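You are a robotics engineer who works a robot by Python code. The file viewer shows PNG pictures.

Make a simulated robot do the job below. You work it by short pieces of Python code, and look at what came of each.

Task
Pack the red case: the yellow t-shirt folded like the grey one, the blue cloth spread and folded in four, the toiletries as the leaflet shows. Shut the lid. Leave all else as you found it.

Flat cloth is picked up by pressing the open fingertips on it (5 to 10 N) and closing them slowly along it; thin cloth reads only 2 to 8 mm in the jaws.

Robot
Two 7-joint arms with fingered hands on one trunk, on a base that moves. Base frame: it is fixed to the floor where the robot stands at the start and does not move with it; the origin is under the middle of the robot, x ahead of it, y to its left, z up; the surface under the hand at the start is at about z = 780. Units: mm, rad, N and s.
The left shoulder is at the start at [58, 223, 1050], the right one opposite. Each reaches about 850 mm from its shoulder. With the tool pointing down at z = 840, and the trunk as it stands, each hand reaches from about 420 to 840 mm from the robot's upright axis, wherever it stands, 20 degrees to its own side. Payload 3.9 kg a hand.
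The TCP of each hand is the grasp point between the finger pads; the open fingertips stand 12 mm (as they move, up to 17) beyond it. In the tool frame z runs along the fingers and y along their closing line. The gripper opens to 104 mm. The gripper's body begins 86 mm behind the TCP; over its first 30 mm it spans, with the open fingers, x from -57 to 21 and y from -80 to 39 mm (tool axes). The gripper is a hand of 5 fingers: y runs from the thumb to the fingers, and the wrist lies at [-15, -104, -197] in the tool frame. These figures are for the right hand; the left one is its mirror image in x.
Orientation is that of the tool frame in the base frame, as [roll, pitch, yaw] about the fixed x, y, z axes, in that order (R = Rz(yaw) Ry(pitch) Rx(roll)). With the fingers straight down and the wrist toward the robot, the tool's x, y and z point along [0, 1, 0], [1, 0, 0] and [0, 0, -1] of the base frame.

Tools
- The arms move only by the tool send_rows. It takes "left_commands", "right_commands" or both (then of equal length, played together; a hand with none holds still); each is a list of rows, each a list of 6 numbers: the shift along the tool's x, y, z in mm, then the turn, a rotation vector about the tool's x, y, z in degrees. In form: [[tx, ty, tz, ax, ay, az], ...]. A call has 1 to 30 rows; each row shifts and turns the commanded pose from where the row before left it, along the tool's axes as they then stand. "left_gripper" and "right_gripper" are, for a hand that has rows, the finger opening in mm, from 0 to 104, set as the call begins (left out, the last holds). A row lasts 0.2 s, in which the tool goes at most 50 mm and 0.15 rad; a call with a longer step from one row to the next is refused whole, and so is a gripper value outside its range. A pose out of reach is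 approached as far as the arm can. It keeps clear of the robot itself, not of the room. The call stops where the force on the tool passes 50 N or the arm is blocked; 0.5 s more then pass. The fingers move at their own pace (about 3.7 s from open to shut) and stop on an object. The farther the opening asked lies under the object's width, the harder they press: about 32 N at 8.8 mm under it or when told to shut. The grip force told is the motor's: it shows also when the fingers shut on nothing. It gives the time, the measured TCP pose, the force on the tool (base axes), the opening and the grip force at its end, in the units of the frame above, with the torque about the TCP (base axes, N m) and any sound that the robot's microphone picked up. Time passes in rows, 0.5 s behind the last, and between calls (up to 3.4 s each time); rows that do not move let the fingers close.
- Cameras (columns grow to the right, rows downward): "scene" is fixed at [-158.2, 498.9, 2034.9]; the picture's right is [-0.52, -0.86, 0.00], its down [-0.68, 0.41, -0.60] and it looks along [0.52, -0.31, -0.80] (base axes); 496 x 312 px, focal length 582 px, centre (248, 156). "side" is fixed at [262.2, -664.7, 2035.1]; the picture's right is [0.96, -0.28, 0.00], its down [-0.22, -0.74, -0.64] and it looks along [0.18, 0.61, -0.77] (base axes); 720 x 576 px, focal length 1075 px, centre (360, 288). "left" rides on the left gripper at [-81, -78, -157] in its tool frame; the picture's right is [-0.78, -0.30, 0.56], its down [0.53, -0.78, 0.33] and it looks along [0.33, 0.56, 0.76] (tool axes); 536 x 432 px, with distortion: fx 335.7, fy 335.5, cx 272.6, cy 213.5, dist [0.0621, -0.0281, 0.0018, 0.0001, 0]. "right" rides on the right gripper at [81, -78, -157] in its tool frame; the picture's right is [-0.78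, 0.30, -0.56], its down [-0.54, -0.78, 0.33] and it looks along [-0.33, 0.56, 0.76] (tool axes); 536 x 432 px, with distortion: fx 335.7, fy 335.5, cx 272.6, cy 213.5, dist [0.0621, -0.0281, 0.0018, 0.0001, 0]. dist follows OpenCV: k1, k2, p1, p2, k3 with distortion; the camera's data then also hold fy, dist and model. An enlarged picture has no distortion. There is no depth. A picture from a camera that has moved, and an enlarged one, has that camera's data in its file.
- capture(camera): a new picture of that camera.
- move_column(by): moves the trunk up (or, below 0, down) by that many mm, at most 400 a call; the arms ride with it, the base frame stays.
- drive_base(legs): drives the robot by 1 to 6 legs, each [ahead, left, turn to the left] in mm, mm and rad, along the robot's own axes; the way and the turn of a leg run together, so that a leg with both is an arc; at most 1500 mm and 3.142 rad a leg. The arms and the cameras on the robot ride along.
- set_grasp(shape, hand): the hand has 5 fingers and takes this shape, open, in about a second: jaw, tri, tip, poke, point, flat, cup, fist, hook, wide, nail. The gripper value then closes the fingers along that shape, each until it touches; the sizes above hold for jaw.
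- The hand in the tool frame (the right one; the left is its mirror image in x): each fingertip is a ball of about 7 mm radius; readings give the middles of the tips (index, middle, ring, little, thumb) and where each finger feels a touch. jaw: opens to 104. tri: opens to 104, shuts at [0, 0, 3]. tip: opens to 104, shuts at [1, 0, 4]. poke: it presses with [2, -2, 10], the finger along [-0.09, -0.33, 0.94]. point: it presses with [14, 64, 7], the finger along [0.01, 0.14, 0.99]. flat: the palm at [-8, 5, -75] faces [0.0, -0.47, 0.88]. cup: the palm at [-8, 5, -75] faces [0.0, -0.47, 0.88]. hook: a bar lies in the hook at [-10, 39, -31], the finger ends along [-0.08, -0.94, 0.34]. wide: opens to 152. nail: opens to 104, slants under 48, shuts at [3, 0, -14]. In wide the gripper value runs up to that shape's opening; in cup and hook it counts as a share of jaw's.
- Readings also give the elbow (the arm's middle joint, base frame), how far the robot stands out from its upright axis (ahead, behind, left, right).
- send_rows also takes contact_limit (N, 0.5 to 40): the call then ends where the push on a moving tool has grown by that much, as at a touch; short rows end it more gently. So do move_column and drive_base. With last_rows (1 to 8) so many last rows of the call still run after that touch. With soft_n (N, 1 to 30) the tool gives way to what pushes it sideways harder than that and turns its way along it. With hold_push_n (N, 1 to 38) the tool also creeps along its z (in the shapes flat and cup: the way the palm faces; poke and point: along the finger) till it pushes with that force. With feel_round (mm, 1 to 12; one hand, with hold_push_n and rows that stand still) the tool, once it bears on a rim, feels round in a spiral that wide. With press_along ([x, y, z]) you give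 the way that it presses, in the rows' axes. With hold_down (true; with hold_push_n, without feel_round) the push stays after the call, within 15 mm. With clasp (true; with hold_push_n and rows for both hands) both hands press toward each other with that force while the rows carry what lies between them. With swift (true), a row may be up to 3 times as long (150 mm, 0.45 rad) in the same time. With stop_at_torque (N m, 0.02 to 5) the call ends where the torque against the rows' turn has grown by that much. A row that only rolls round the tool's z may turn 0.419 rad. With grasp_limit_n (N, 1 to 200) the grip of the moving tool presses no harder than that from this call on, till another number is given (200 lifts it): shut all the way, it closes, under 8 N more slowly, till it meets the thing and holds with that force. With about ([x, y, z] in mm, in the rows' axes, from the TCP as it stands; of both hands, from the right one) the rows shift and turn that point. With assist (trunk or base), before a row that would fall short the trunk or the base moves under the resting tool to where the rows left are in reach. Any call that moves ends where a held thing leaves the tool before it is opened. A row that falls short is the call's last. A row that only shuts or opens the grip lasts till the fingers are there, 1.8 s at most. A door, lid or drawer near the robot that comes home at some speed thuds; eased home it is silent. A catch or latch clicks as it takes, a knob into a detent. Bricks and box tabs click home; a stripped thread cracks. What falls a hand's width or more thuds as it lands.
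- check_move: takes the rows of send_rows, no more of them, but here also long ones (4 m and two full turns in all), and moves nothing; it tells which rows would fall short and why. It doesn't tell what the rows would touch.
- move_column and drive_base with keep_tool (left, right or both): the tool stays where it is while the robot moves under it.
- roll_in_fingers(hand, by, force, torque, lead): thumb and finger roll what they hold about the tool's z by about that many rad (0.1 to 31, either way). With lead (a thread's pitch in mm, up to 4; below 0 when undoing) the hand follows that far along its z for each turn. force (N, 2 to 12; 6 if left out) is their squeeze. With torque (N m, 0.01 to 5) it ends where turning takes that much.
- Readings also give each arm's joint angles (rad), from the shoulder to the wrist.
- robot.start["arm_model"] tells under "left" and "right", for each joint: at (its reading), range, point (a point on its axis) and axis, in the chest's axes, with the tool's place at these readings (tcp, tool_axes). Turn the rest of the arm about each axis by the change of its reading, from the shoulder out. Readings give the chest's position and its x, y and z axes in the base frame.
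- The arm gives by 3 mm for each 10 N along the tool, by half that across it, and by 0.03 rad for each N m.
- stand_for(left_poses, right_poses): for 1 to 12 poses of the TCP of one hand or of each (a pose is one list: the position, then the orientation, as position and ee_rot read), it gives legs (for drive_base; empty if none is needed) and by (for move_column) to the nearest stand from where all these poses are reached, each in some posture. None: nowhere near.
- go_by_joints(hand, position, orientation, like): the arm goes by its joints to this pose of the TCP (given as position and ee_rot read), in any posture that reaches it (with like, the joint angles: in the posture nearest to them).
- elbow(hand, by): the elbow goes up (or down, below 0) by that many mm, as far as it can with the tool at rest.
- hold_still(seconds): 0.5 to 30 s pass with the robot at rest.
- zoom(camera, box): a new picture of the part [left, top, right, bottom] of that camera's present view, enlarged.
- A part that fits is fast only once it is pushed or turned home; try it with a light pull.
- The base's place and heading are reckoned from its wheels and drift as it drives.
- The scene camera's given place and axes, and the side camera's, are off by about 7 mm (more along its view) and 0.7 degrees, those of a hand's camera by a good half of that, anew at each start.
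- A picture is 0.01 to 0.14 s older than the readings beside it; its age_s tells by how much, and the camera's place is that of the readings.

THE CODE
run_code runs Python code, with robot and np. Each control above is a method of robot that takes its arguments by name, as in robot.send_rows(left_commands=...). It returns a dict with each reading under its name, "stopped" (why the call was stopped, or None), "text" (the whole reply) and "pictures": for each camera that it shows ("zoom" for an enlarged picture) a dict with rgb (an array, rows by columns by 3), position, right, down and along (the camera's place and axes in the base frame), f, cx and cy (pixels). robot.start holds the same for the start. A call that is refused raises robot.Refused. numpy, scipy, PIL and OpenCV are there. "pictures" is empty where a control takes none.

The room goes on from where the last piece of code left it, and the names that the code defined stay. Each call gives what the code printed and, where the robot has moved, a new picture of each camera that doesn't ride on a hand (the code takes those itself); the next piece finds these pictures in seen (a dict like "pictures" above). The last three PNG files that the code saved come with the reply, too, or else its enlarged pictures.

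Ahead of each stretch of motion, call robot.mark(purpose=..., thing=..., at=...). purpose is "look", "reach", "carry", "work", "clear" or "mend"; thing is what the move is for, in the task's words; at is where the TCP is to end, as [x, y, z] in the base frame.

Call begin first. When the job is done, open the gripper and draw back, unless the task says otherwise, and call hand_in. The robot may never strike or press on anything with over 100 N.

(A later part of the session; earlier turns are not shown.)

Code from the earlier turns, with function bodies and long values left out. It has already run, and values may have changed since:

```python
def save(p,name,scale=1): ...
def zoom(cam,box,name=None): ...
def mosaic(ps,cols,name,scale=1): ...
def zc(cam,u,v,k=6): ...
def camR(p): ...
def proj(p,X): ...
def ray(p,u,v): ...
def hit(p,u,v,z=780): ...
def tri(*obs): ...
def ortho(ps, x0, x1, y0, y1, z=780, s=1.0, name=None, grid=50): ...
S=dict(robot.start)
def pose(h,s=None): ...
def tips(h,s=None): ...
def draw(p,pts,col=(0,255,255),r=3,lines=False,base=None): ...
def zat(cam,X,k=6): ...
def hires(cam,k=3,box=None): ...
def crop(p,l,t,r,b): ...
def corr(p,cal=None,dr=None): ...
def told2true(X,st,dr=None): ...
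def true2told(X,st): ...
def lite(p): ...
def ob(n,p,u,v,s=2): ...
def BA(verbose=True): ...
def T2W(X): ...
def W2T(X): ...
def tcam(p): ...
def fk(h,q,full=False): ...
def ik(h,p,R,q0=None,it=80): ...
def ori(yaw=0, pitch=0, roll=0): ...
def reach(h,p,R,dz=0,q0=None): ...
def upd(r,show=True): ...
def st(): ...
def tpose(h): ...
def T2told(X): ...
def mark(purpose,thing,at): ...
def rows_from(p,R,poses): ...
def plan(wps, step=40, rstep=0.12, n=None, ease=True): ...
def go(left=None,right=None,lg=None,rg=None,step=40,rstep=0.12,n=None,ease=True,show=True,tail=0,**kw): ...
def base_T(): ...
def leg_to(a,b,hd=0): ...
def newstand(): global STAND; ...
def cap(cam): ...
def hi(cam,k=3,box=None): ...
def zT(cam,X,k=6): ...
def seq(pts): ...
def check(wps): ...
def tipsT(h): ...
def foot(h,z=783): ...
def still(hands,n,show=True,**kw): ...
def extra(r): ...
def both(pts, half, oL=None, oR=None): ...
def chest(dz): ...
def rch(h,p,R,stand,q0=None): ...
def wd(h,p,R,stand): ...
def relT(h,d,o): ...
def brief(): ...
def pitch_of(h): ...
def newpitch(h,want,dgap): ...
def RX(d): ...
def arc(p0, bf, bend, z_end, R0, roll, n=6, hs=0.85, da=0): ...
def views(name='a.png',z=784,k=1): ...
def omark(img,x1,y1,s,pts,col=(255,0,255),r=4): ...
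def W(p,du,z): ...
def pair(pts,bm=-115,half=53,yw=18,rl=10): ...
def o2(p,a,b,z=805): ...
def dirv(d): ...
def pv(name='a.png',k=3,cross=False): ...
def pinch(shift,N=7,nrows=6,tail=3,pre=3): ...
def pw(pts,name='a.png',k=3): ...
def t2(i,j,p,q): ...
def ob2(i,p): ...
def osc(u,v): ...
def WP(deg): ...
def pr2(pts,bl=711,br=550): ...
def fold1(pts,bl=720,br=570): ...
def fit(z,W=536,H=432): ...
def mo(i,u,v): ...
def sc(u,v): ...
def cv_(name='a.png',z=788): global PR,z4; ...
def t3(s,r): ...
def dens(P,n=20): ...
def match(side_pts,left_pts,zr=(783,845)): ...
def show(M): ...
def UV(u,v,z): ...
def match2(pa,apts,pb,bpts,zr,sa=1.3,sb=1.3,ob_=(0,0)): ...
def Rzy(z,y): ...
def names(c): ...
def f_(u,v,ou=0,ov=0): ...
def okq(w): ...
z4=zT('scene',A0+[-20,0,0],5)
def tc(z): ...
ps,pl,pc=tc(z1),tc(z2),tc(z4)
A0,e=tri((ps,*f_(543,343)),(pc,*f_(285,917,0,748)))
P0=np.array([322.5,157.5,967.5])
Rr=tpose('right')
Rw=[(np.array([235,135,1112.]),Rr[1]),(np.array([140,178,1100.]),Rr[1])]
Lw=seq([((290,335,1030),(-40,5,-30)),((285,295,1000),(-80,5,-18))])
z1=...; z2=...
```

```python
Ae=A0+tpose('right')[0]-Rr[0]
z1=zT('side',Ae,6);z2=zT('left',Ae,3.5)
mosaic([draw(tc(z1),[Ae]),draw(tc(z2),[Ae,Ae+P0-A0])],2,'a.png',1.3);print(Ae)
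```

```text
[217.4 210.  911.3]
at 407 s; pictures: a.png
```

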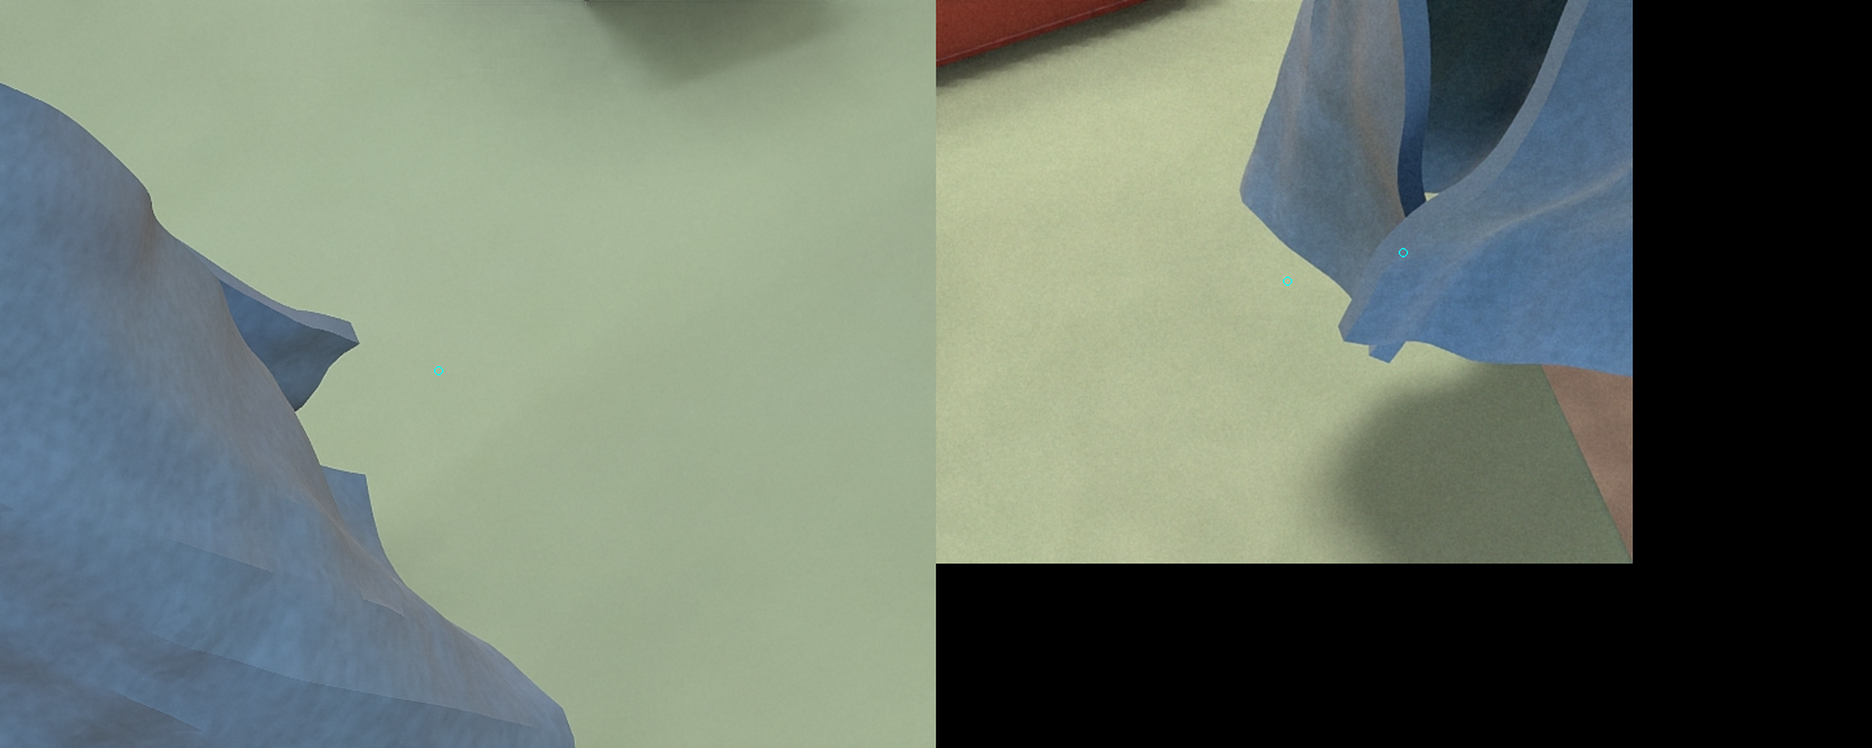

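```python
ps,pl=tc(z1),tc(z2)
A1,e=tri((ps,*f_(355,333)),(pl,*f_(1342,335,936)));print(A1,e)
print('C',tri((ps,*f_(366,476)),(pl,*f_(1378,358,936))))
print(match2(ps,[(300,317),(255,295),(215,270)],pl,[(1342,330),(1360,290),(1385,245),(1430,205),(1480,170),(1530,100),(1570,10)],(880,1000),ob_=(936,0)).round(1))
print(match2(ps,[(330,365),(298,408)],pl,[(1345,340),(1405,342),(1425,343),(1470,360),(1540,366),(1630,376)],(850,930),ob_=(936,0)).round(1))
z1b=zT('side',Ae,6);z2b=zT('left',Ae,3.5)
mosaic([draw(tc(z1b),[A1]),draw(tc(z2b),[A1,A1+P0-A0])],2,'a.png',1.3)
```

```text
[209.8 224.8 911. ] [1.8 1.8]
C (array([202.1, 216.2, 885.3]), array([1., 1.]))
[[199.6 218.2 928.5   0.9]
 [194.1 219.6 936.5   0.8]
 [189.6 221.9 943.5   1.3]]
[[202.5 225.3 905.5   0.8]
 [195.1 224.7 899.    0.7]]
at 407 s; pictures: a.png
```

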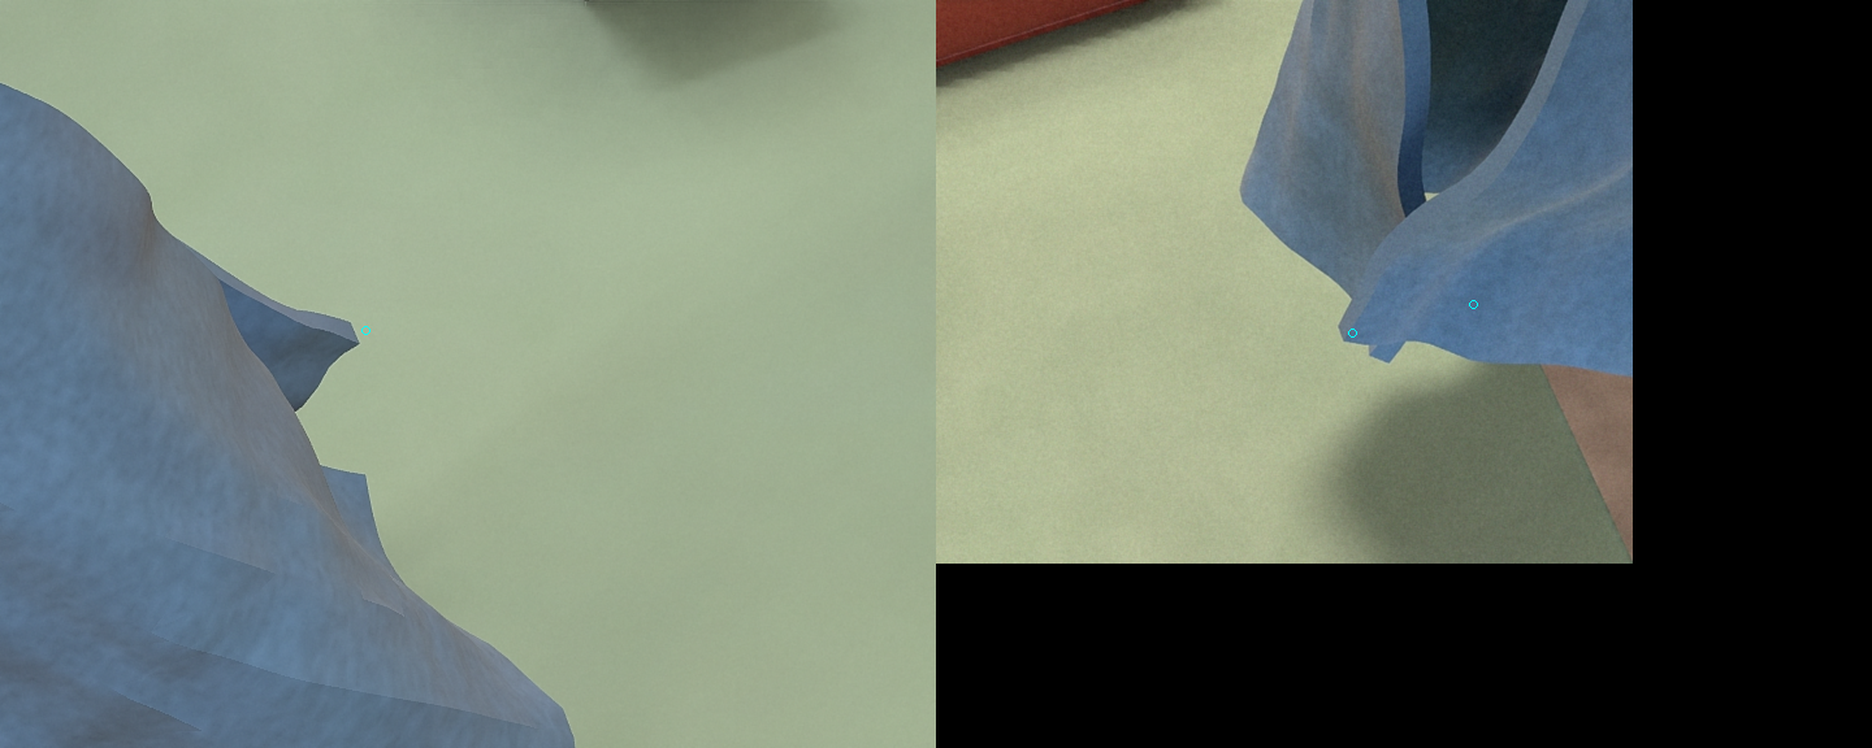

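```python
RA=ori(-86,3,-32);PA=np.array([189,223,915.]);preA=PA+[48,0,30]
check({'left':[(preA,RA),(PA,RA)]})
mark('reach','blue cloth',PA)
go(left=[(np.array([262,250,968.]),ori(-84,4,-27)),(preA,RA)],lg=30,step=25)
z1=zT('side',A1,6);z2=zT('left',A1,3)
mosaic([draw(tc(z1),[A1]),draw(tc(z2),[A1,PA])],2,'a.png',1.3)
```

```text
left hand would fall short: row 1 (row 1: joint 4 at its end (1 is at the shoulder); short by 21.0 mm and 0.052 rad; another posture of the arm reaches the last pose; with assist the robot looks for a place from which the rows are in reach)
t 408.7 stopped None
  left T [269.  262.8 977.4] z-axis [-0.4, -0.12, -0.91] y-axis [0.13, -0.99, 0.07] F [ 0.2 -0.4  0. ] gap 28.4 grip 0.0
  right T [ 140.3  177.1 1098.8] z-axis [0.5, -0.41, -0.77] y-axis [0.7, 0.71, 0.09] F [-0.2  0.1  0.1] gap 0.0 grip 32.5
  rows 7 err {'left': [32.0, 39.8, 32.4]}
at 409 s; pictures: scene, side, a.png
```

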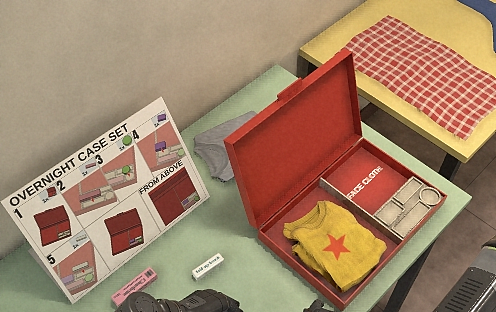

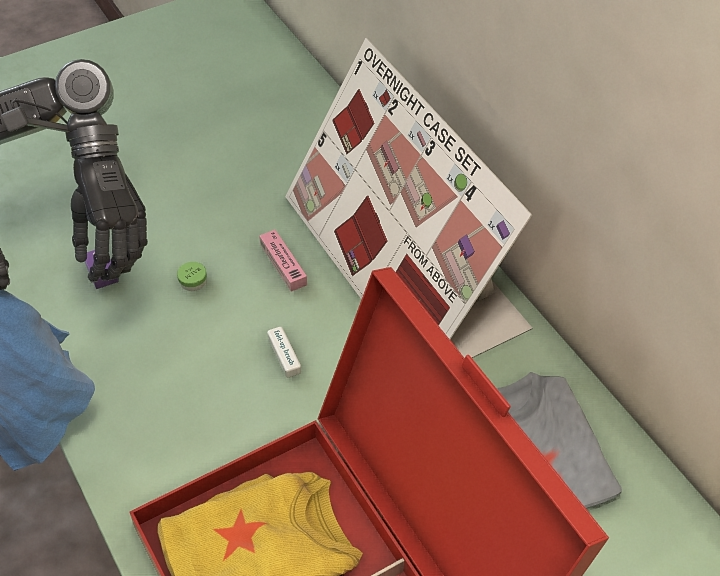

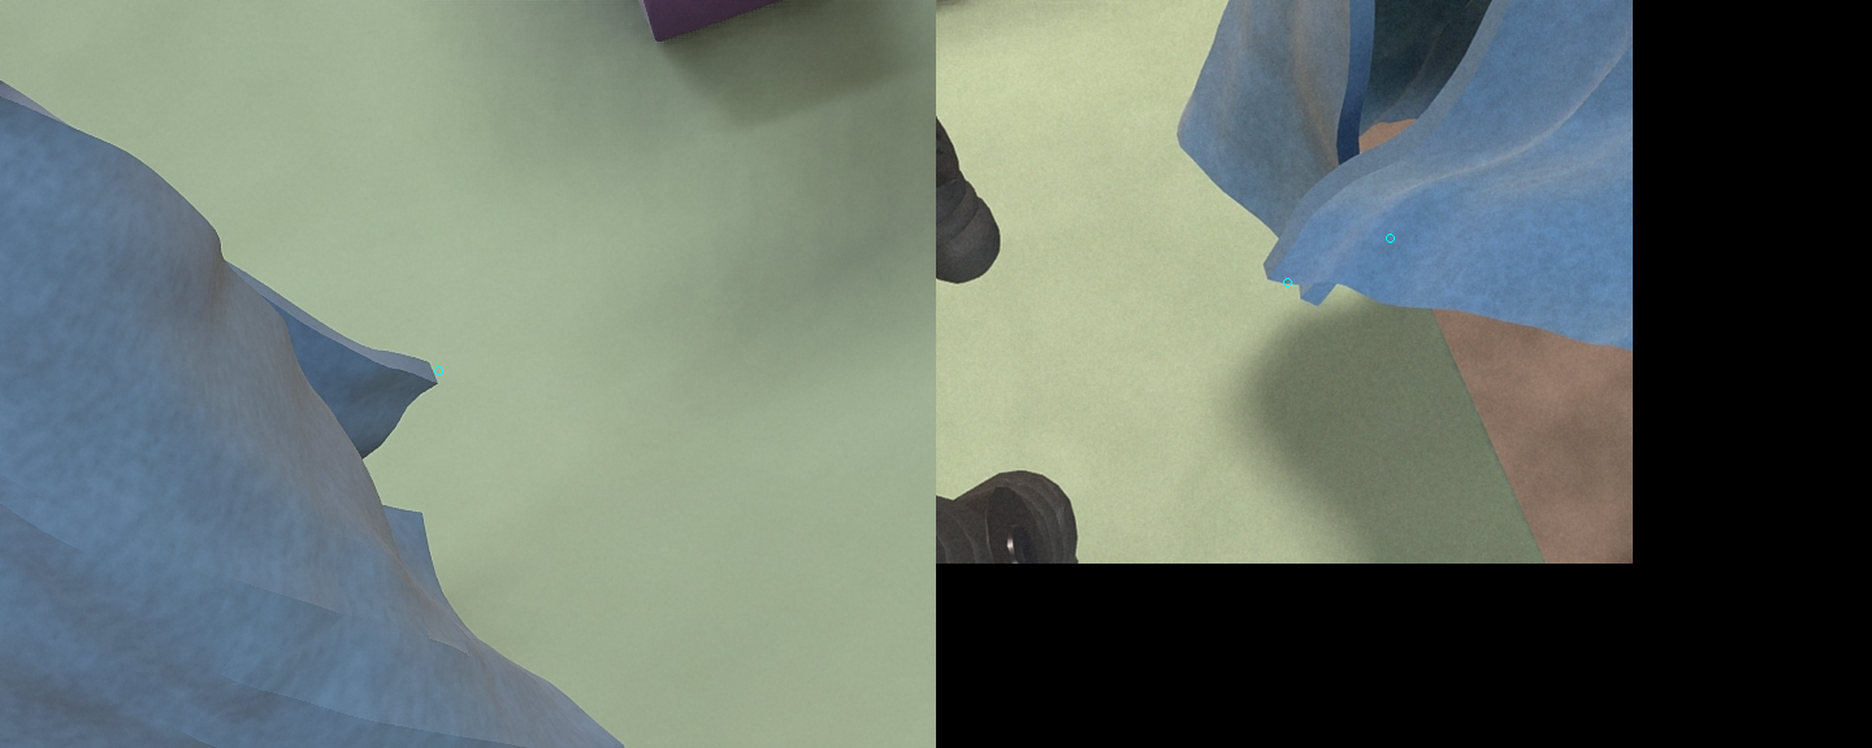

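```python
stand=(-318,251,0,40)
RA=ori(-80,3,-27);PA=np.array([190,222,915.])
W=[(np.array([232,232,948.]),ori(-78,3,-22)),(PA+[22,-1,14],ori(-79,3,-25)),(PA,RA)]
print([wd('left',p,R,stand) for p,R in W],S['text'][-400:] if 0 else '')
r=check({'left':W})
if 'every row' in r['text']:
    go(left=W,step=16)
    z1=zT('side',A1,6);z2=zT('left',A1,2.5)
    mosaic([z1,z2],2,'a.png',1.3)
```

```text
[580, 573, 559] 
every row is in reach
t 411.8 stopped None
  left T [188.3 222.8 914.9] z-axis [-0.44, -0.13, -0.89] y-axis [0.17, -0.98, 0.06] F [ 0.3 -0.4 -0.1] gap 28.4 grip 0.1
  right T [ 140.3  177.4 1099.3] z-axis [0.5, -0.41, -0.76] y-axis [0.7, 0.7, 0.09] F [-0.1  0.3  0.3] gap 0.0 grip 31.8
  rows 10 err {'left': [-1.7, 0.8, -0.1]}
at 412 s; pictures: scene, side, a.png
```

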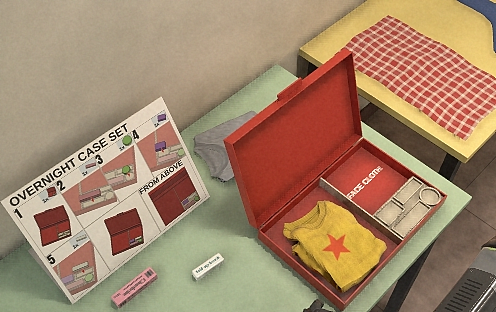

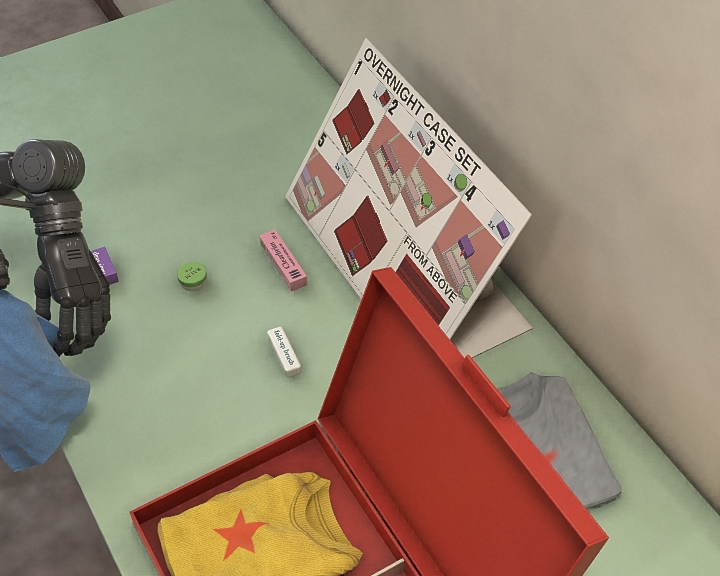

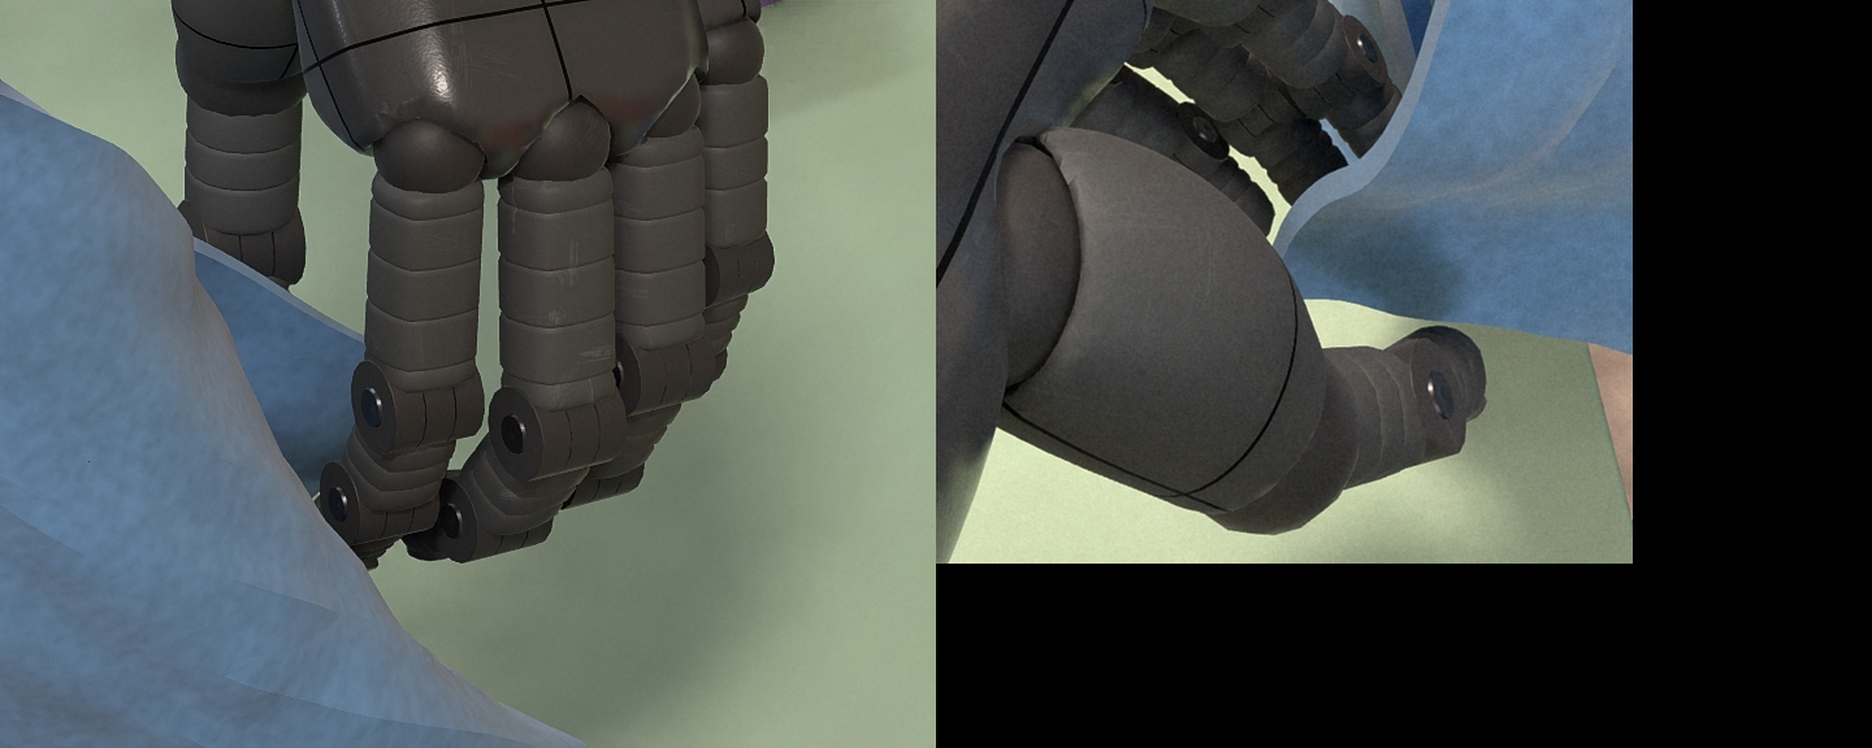

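```python
still(['left'],6,left_gripper=0)
z2=zT('left',A1,2.5)
Lw=seq([((225,255,985),(-50,3,-18)),((290,272,1070),(-5,3,-4))])
Rw=seq([((185,125,1100),(25,4,-15)),((290,62,1070),(4,3,8))])
print([round(np.linalg.norm(a[0]-b[0])) for a,b in zip(Lw,Rw)],np.linalg.norm(tpose('left')[0]-tpose('right')[0]))
r=check({'left':Lw,'right':Rw})
save(z2,'a.png',1.5)
```

```text
t 414.9 stopped None
  left T [188.3 222.5 914.7] z-axis [-0.44, -0.13, -0.89] y-axis [0.17, -0.98, 0.06] F [ 0.3 -0.4  0. ] gap 0.0 grip 31.4
  right T [ 140.3  177.4 1099.2] z-axis [0.5, -0.41, -0.76] y-axis [0.7, 0.7, 0.09] F [0.  0.2 0.2] gap 0.0 grip 31.6
[178, 210] 195.88542569573673
every row is in reach
at 415 s; pictures: scene, side, a.png
```

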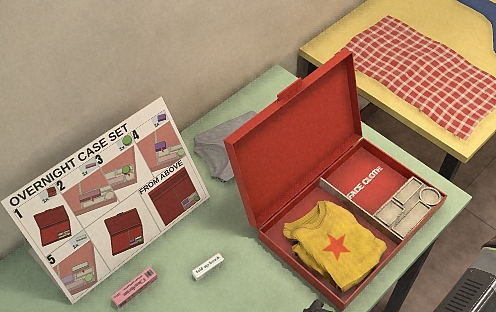

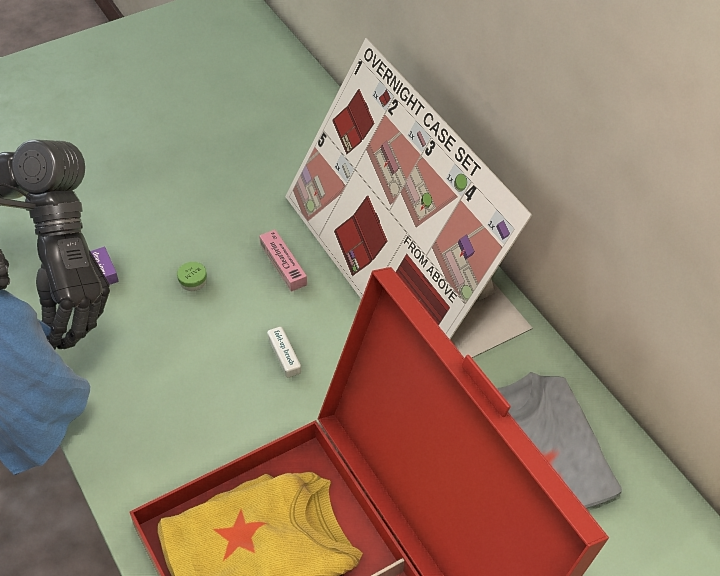

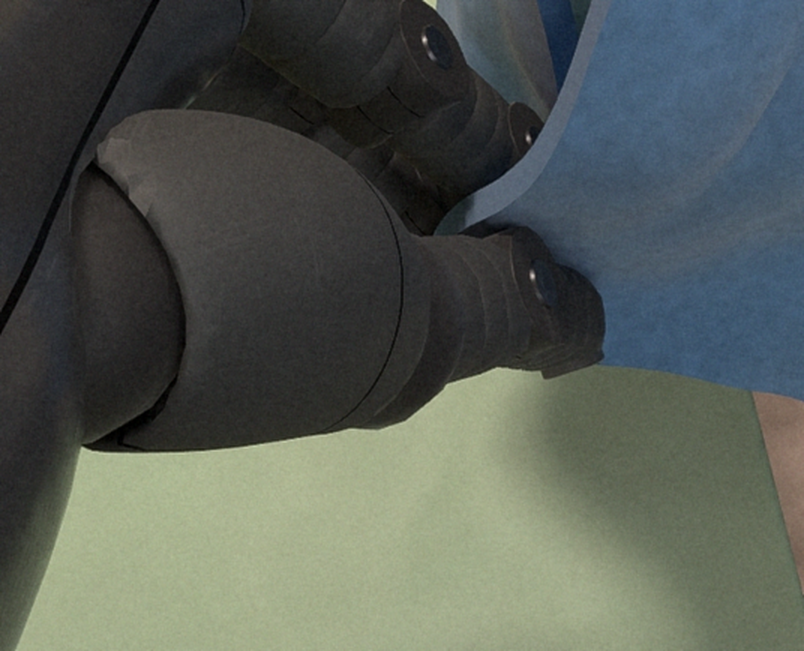

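```python
Lw=seq([((200,256,1010),(-55,3,-18)),((290,272,1075),(-5,3,-4))])
Rw=seq([((165,118,1118),(28,4,-15)),((290,62,1075),(4,3,8))])
if okq({'left':Lw,'right':Rw}):
    mark('mend','blue cloth',(290,272,1075))
    go(left=Lw,right=Rw,step=25,rstep=0.11,tail=2)
    X=np.array([290,167,950.])
    z1=zT('side',X,2.2);z2=cap('left');z3=cap('right');z4=zT('scene',X,2)
    mosaic([z1,z2,z3,z4],2,'a.png',1.3)
else: check({'left':Lw,'right':Rw})
```

```text
t 418.7 stopped None
  left T [ 290.2  271.6 1075. ] z-axis [0.05, -0.07, -1.0] y-axis [0.99, -0.09, 0.05] F [ 0.6 -0.7 -0.2] gap 0.0 grip 32.0
  right T [ 289.5   61.8 1074.1] z-axis [0.04, 0.15, -0.99] y-axis [1.0, 0.07, 0.05] F [-0.5  0.9  0.2] gap 0.0 grip 31.5
  rows 17 err {'left': [0.2, -0.4, -0.0], 'right': [-0.5, -0.2, -0.9]}
at 419 s; pictures: scene, side, a.png
```

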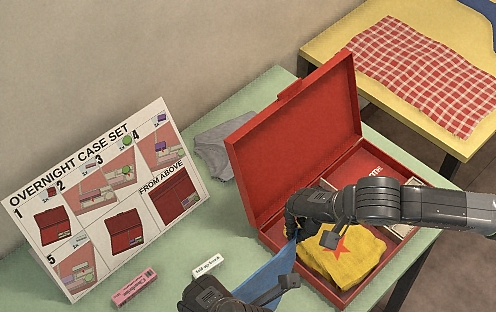

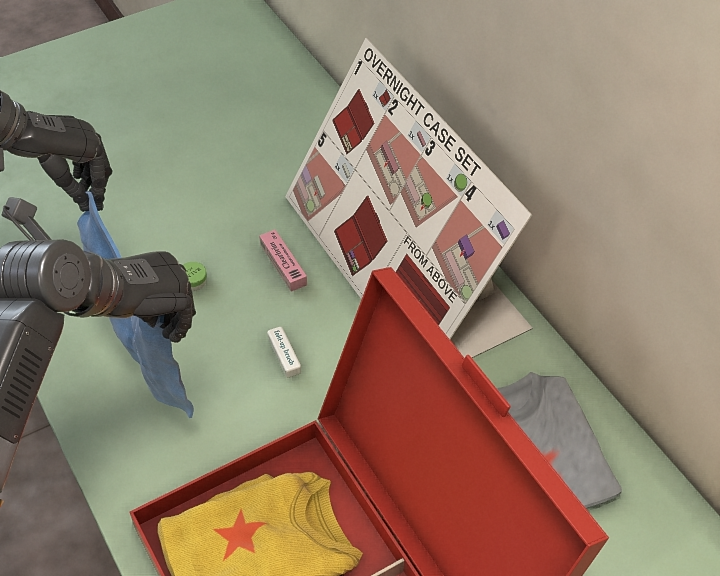

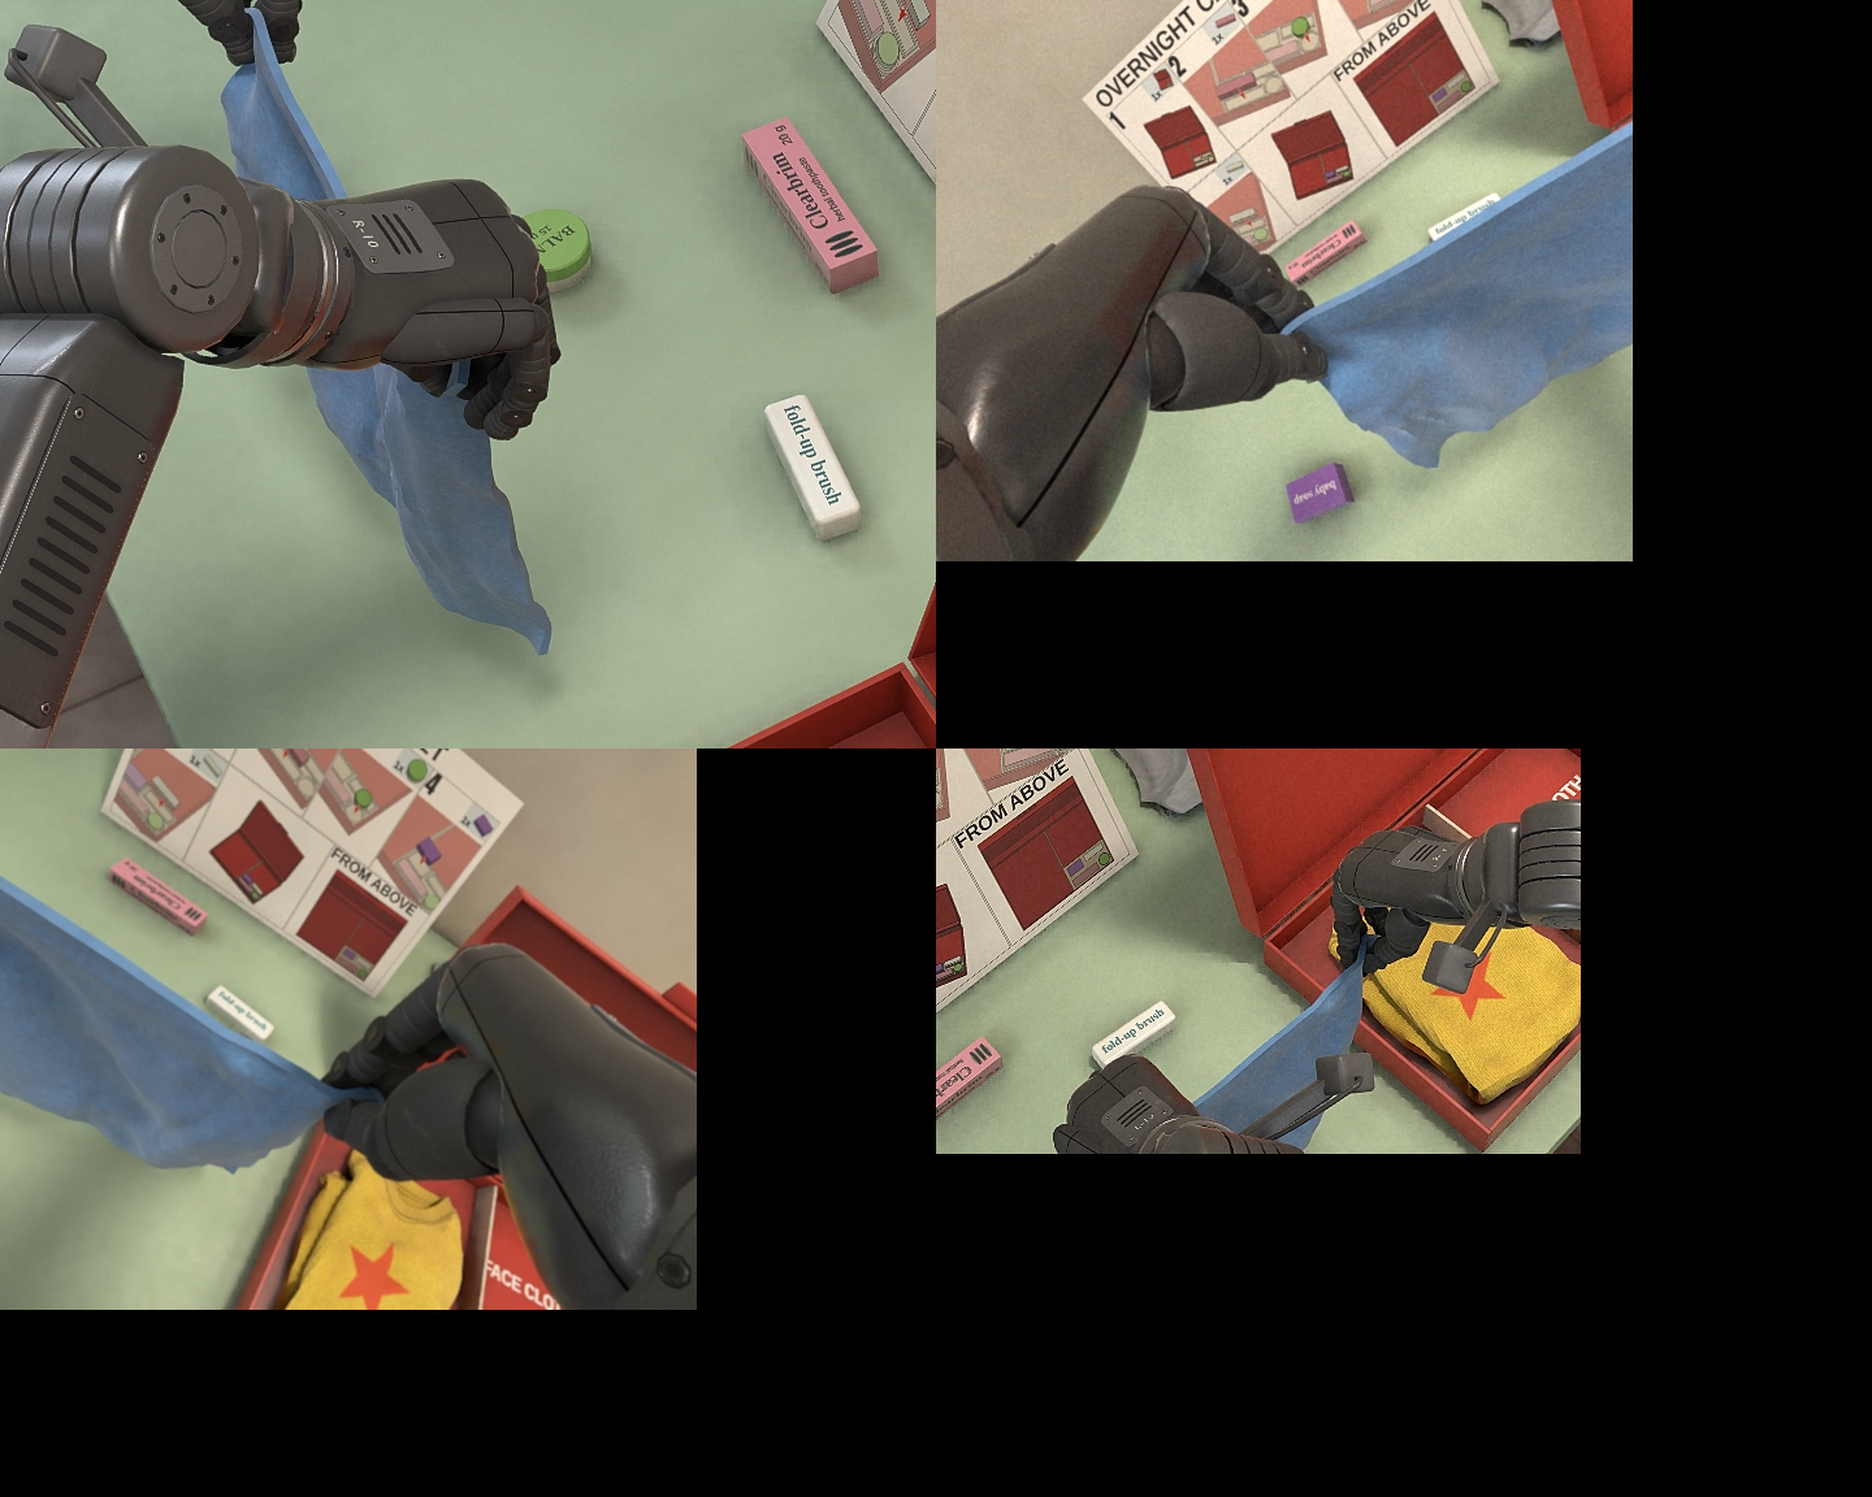

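```python
def two(pts,bl=272,br=62,pitch=None):
    Lw=[];Rw=[]
    for q in pts:
        a,z=q[:2];pt=q[2] if len(q)>2 else 3
        Lw.append((np.array([a,bl,z],float),ori(-5,pt,-4)));Rw.append((np.array([a,br,z],float),ori(4,pt,8)))
    return dict(left=Lw,right=Rw)
w=two([(350,1052),(362,1022),(322,975),(255,925),(195,885),(160,868)])
if okq(w):
    mark('work','blue cloth',(160,272,868))
    go(**w,step=22,tail=1)
    X=np.array([270,167,800.])
    z1=zT('side',X,3);z2=cap('left');z3=cap('right');z4=zT('scene',X,3)
    mosaic([z1,z2,z3,z4],2,'a.png',1.3)
    ortho(tc(z1),130,410,20,320,z=784,s=2.8,grid=20,name='b.png')
else: check(w)
```

```text
t 424.6 stopped None
  left T [159.5 271.4 868.3] z-axis [0.05, -0.07, -1.0] y-axis [1.0, -0.08, 0.05] F [ 0.6 -0.6 -0.1] gap 0.0 grip 31.8
  right T [158.9  61.7 868.6] z-axis [0.04, 0.15, -0.99] y-axis [1.0, 0.07, 0.05] F [-0.5  0.4  0.4] gap 0.0 grip 31.8
  rows 20 err {'left': [-0.5, -0.6, 0.3], 'right': [-1.1, -0.3, 0.6]}
at 425 s; pictures: scene, side, a.png, b.png
```

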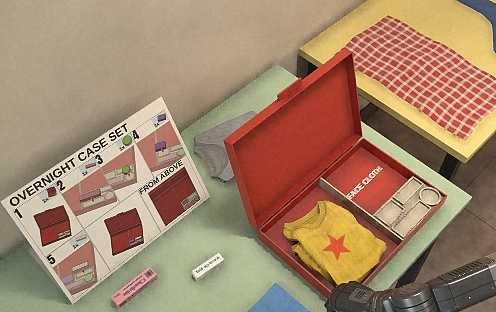

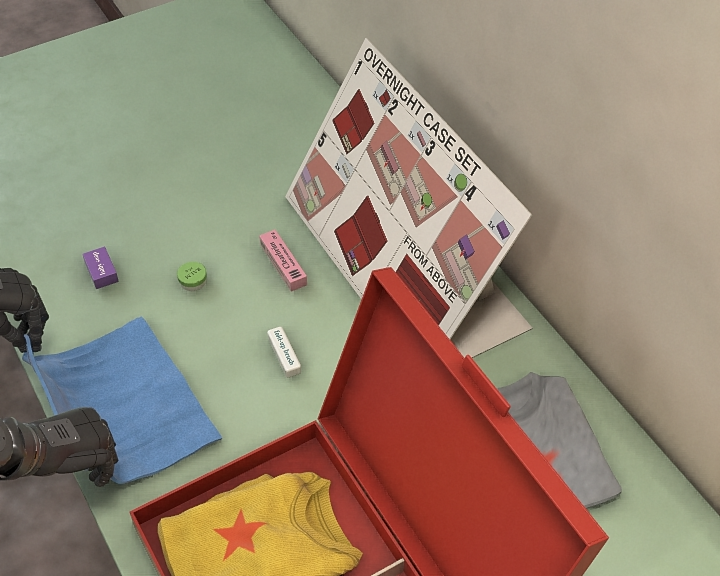

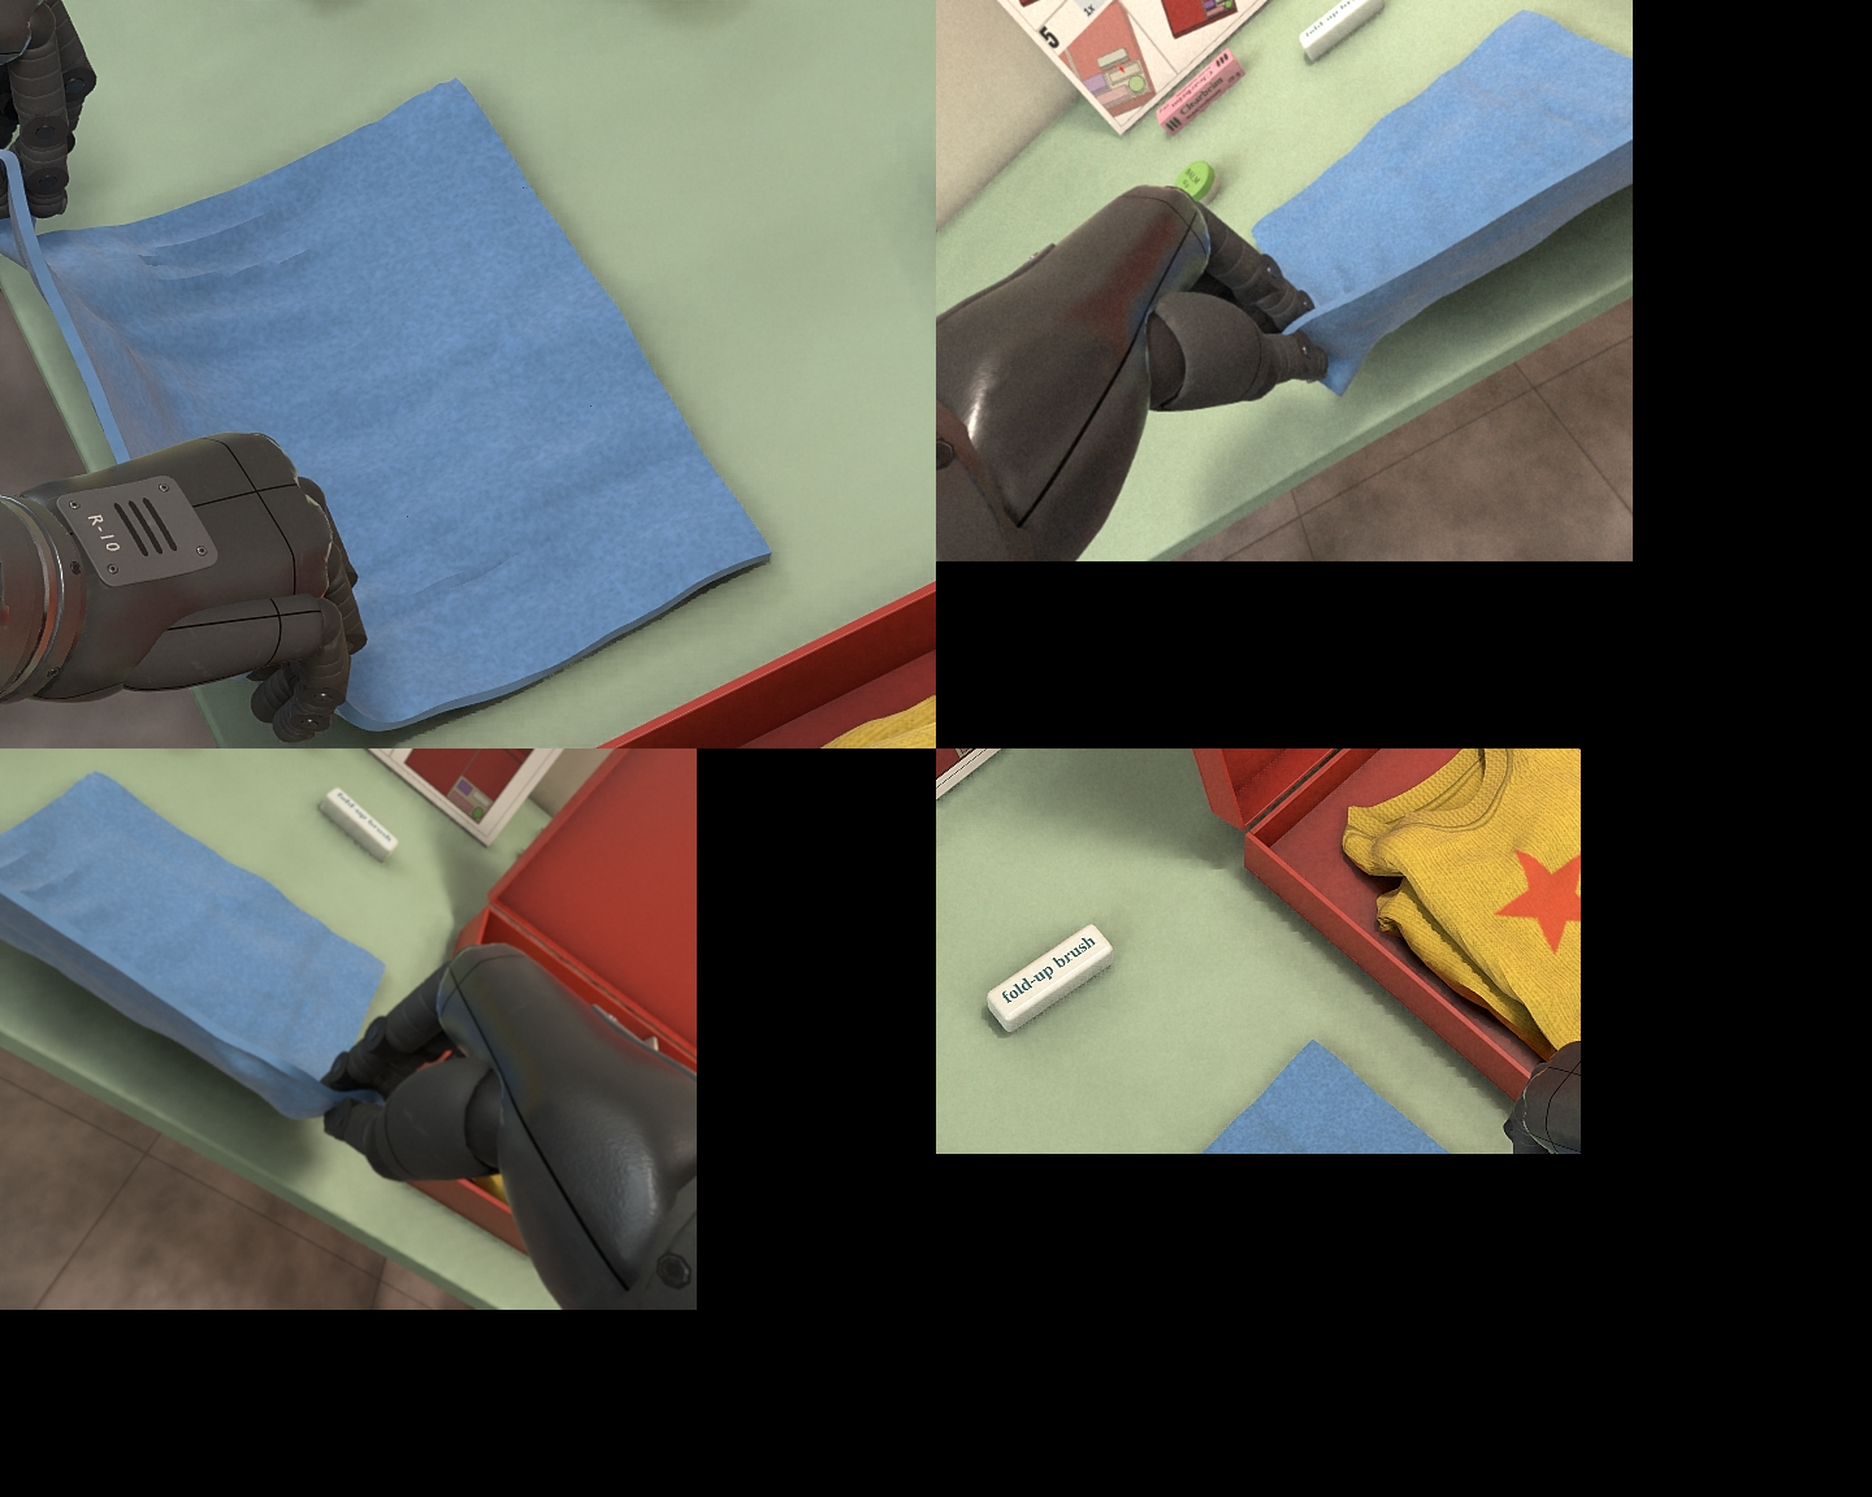

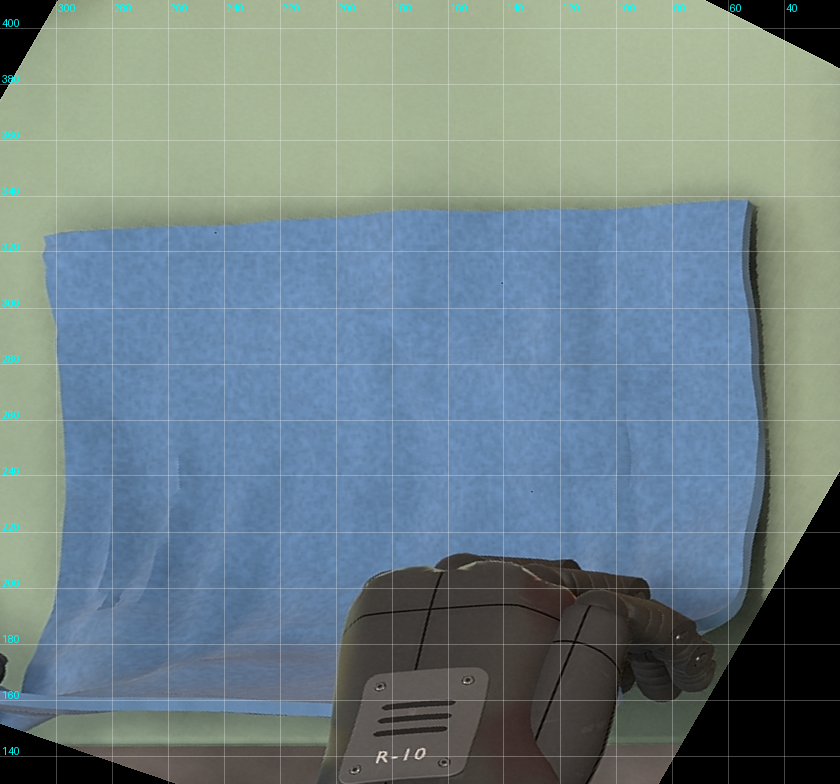

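```python
def two2(pts):
    Lw=[];Rw=[]
    for a,z,pt,f in pts:
        Lw.append((np.array([a-5*f,272+11*f,z],float),ori(-5+3*f,pt,-4)));Rw.append((np.array([a+5*f,62+10*f,z],float),ori(4+3*f,pt,8)))
    return dict(left=Lw,right=Rw)
w=two2([(210,884,0,.3),(268,864,-8,.7),(303,828,-15,1),(311,806,-15,1)])
if okq(w):
    mark('work','blue cloth',(306,283,806))
    go(**w,step=20,tail=1)
    X=np.array([280,177,795.])
    z1=zT('side',X,3.2);z2=cap('left');z3=cap('right');z4=zT('scene',np.array([330,60,795.]),5)
    mosaic([z1,z2,z3,z4],2,'a.png',1.3)
    ortho(tc(z1),170,390,20,330,z=788,s=2.8,grid=20,name='b.png')
else: check(w)
```

```text
t 427.7 stopped None
  left T [306.2 282.8 805.3] z-axis [-0.26, -0.06, -0.96] y-axis [0.97, -0.03, -0.26] F [ 0.3 -0.8  0. ] gap 0.0 grip 32.3
  right T [316.5  71.5 805.5] z-axis [-0.27, 0.1, -0.96] y-axis [0.96, 0.11, -0.26] F [-0.4  1.   0.3] gap 0.0 grip 32.1
  rows 13 err {'left': [0.2, -0.2, -0.7], 'right': [0.5, -0.5, -0.5]}
at 428 s; pictures: scene, side, a.png, b.png
```

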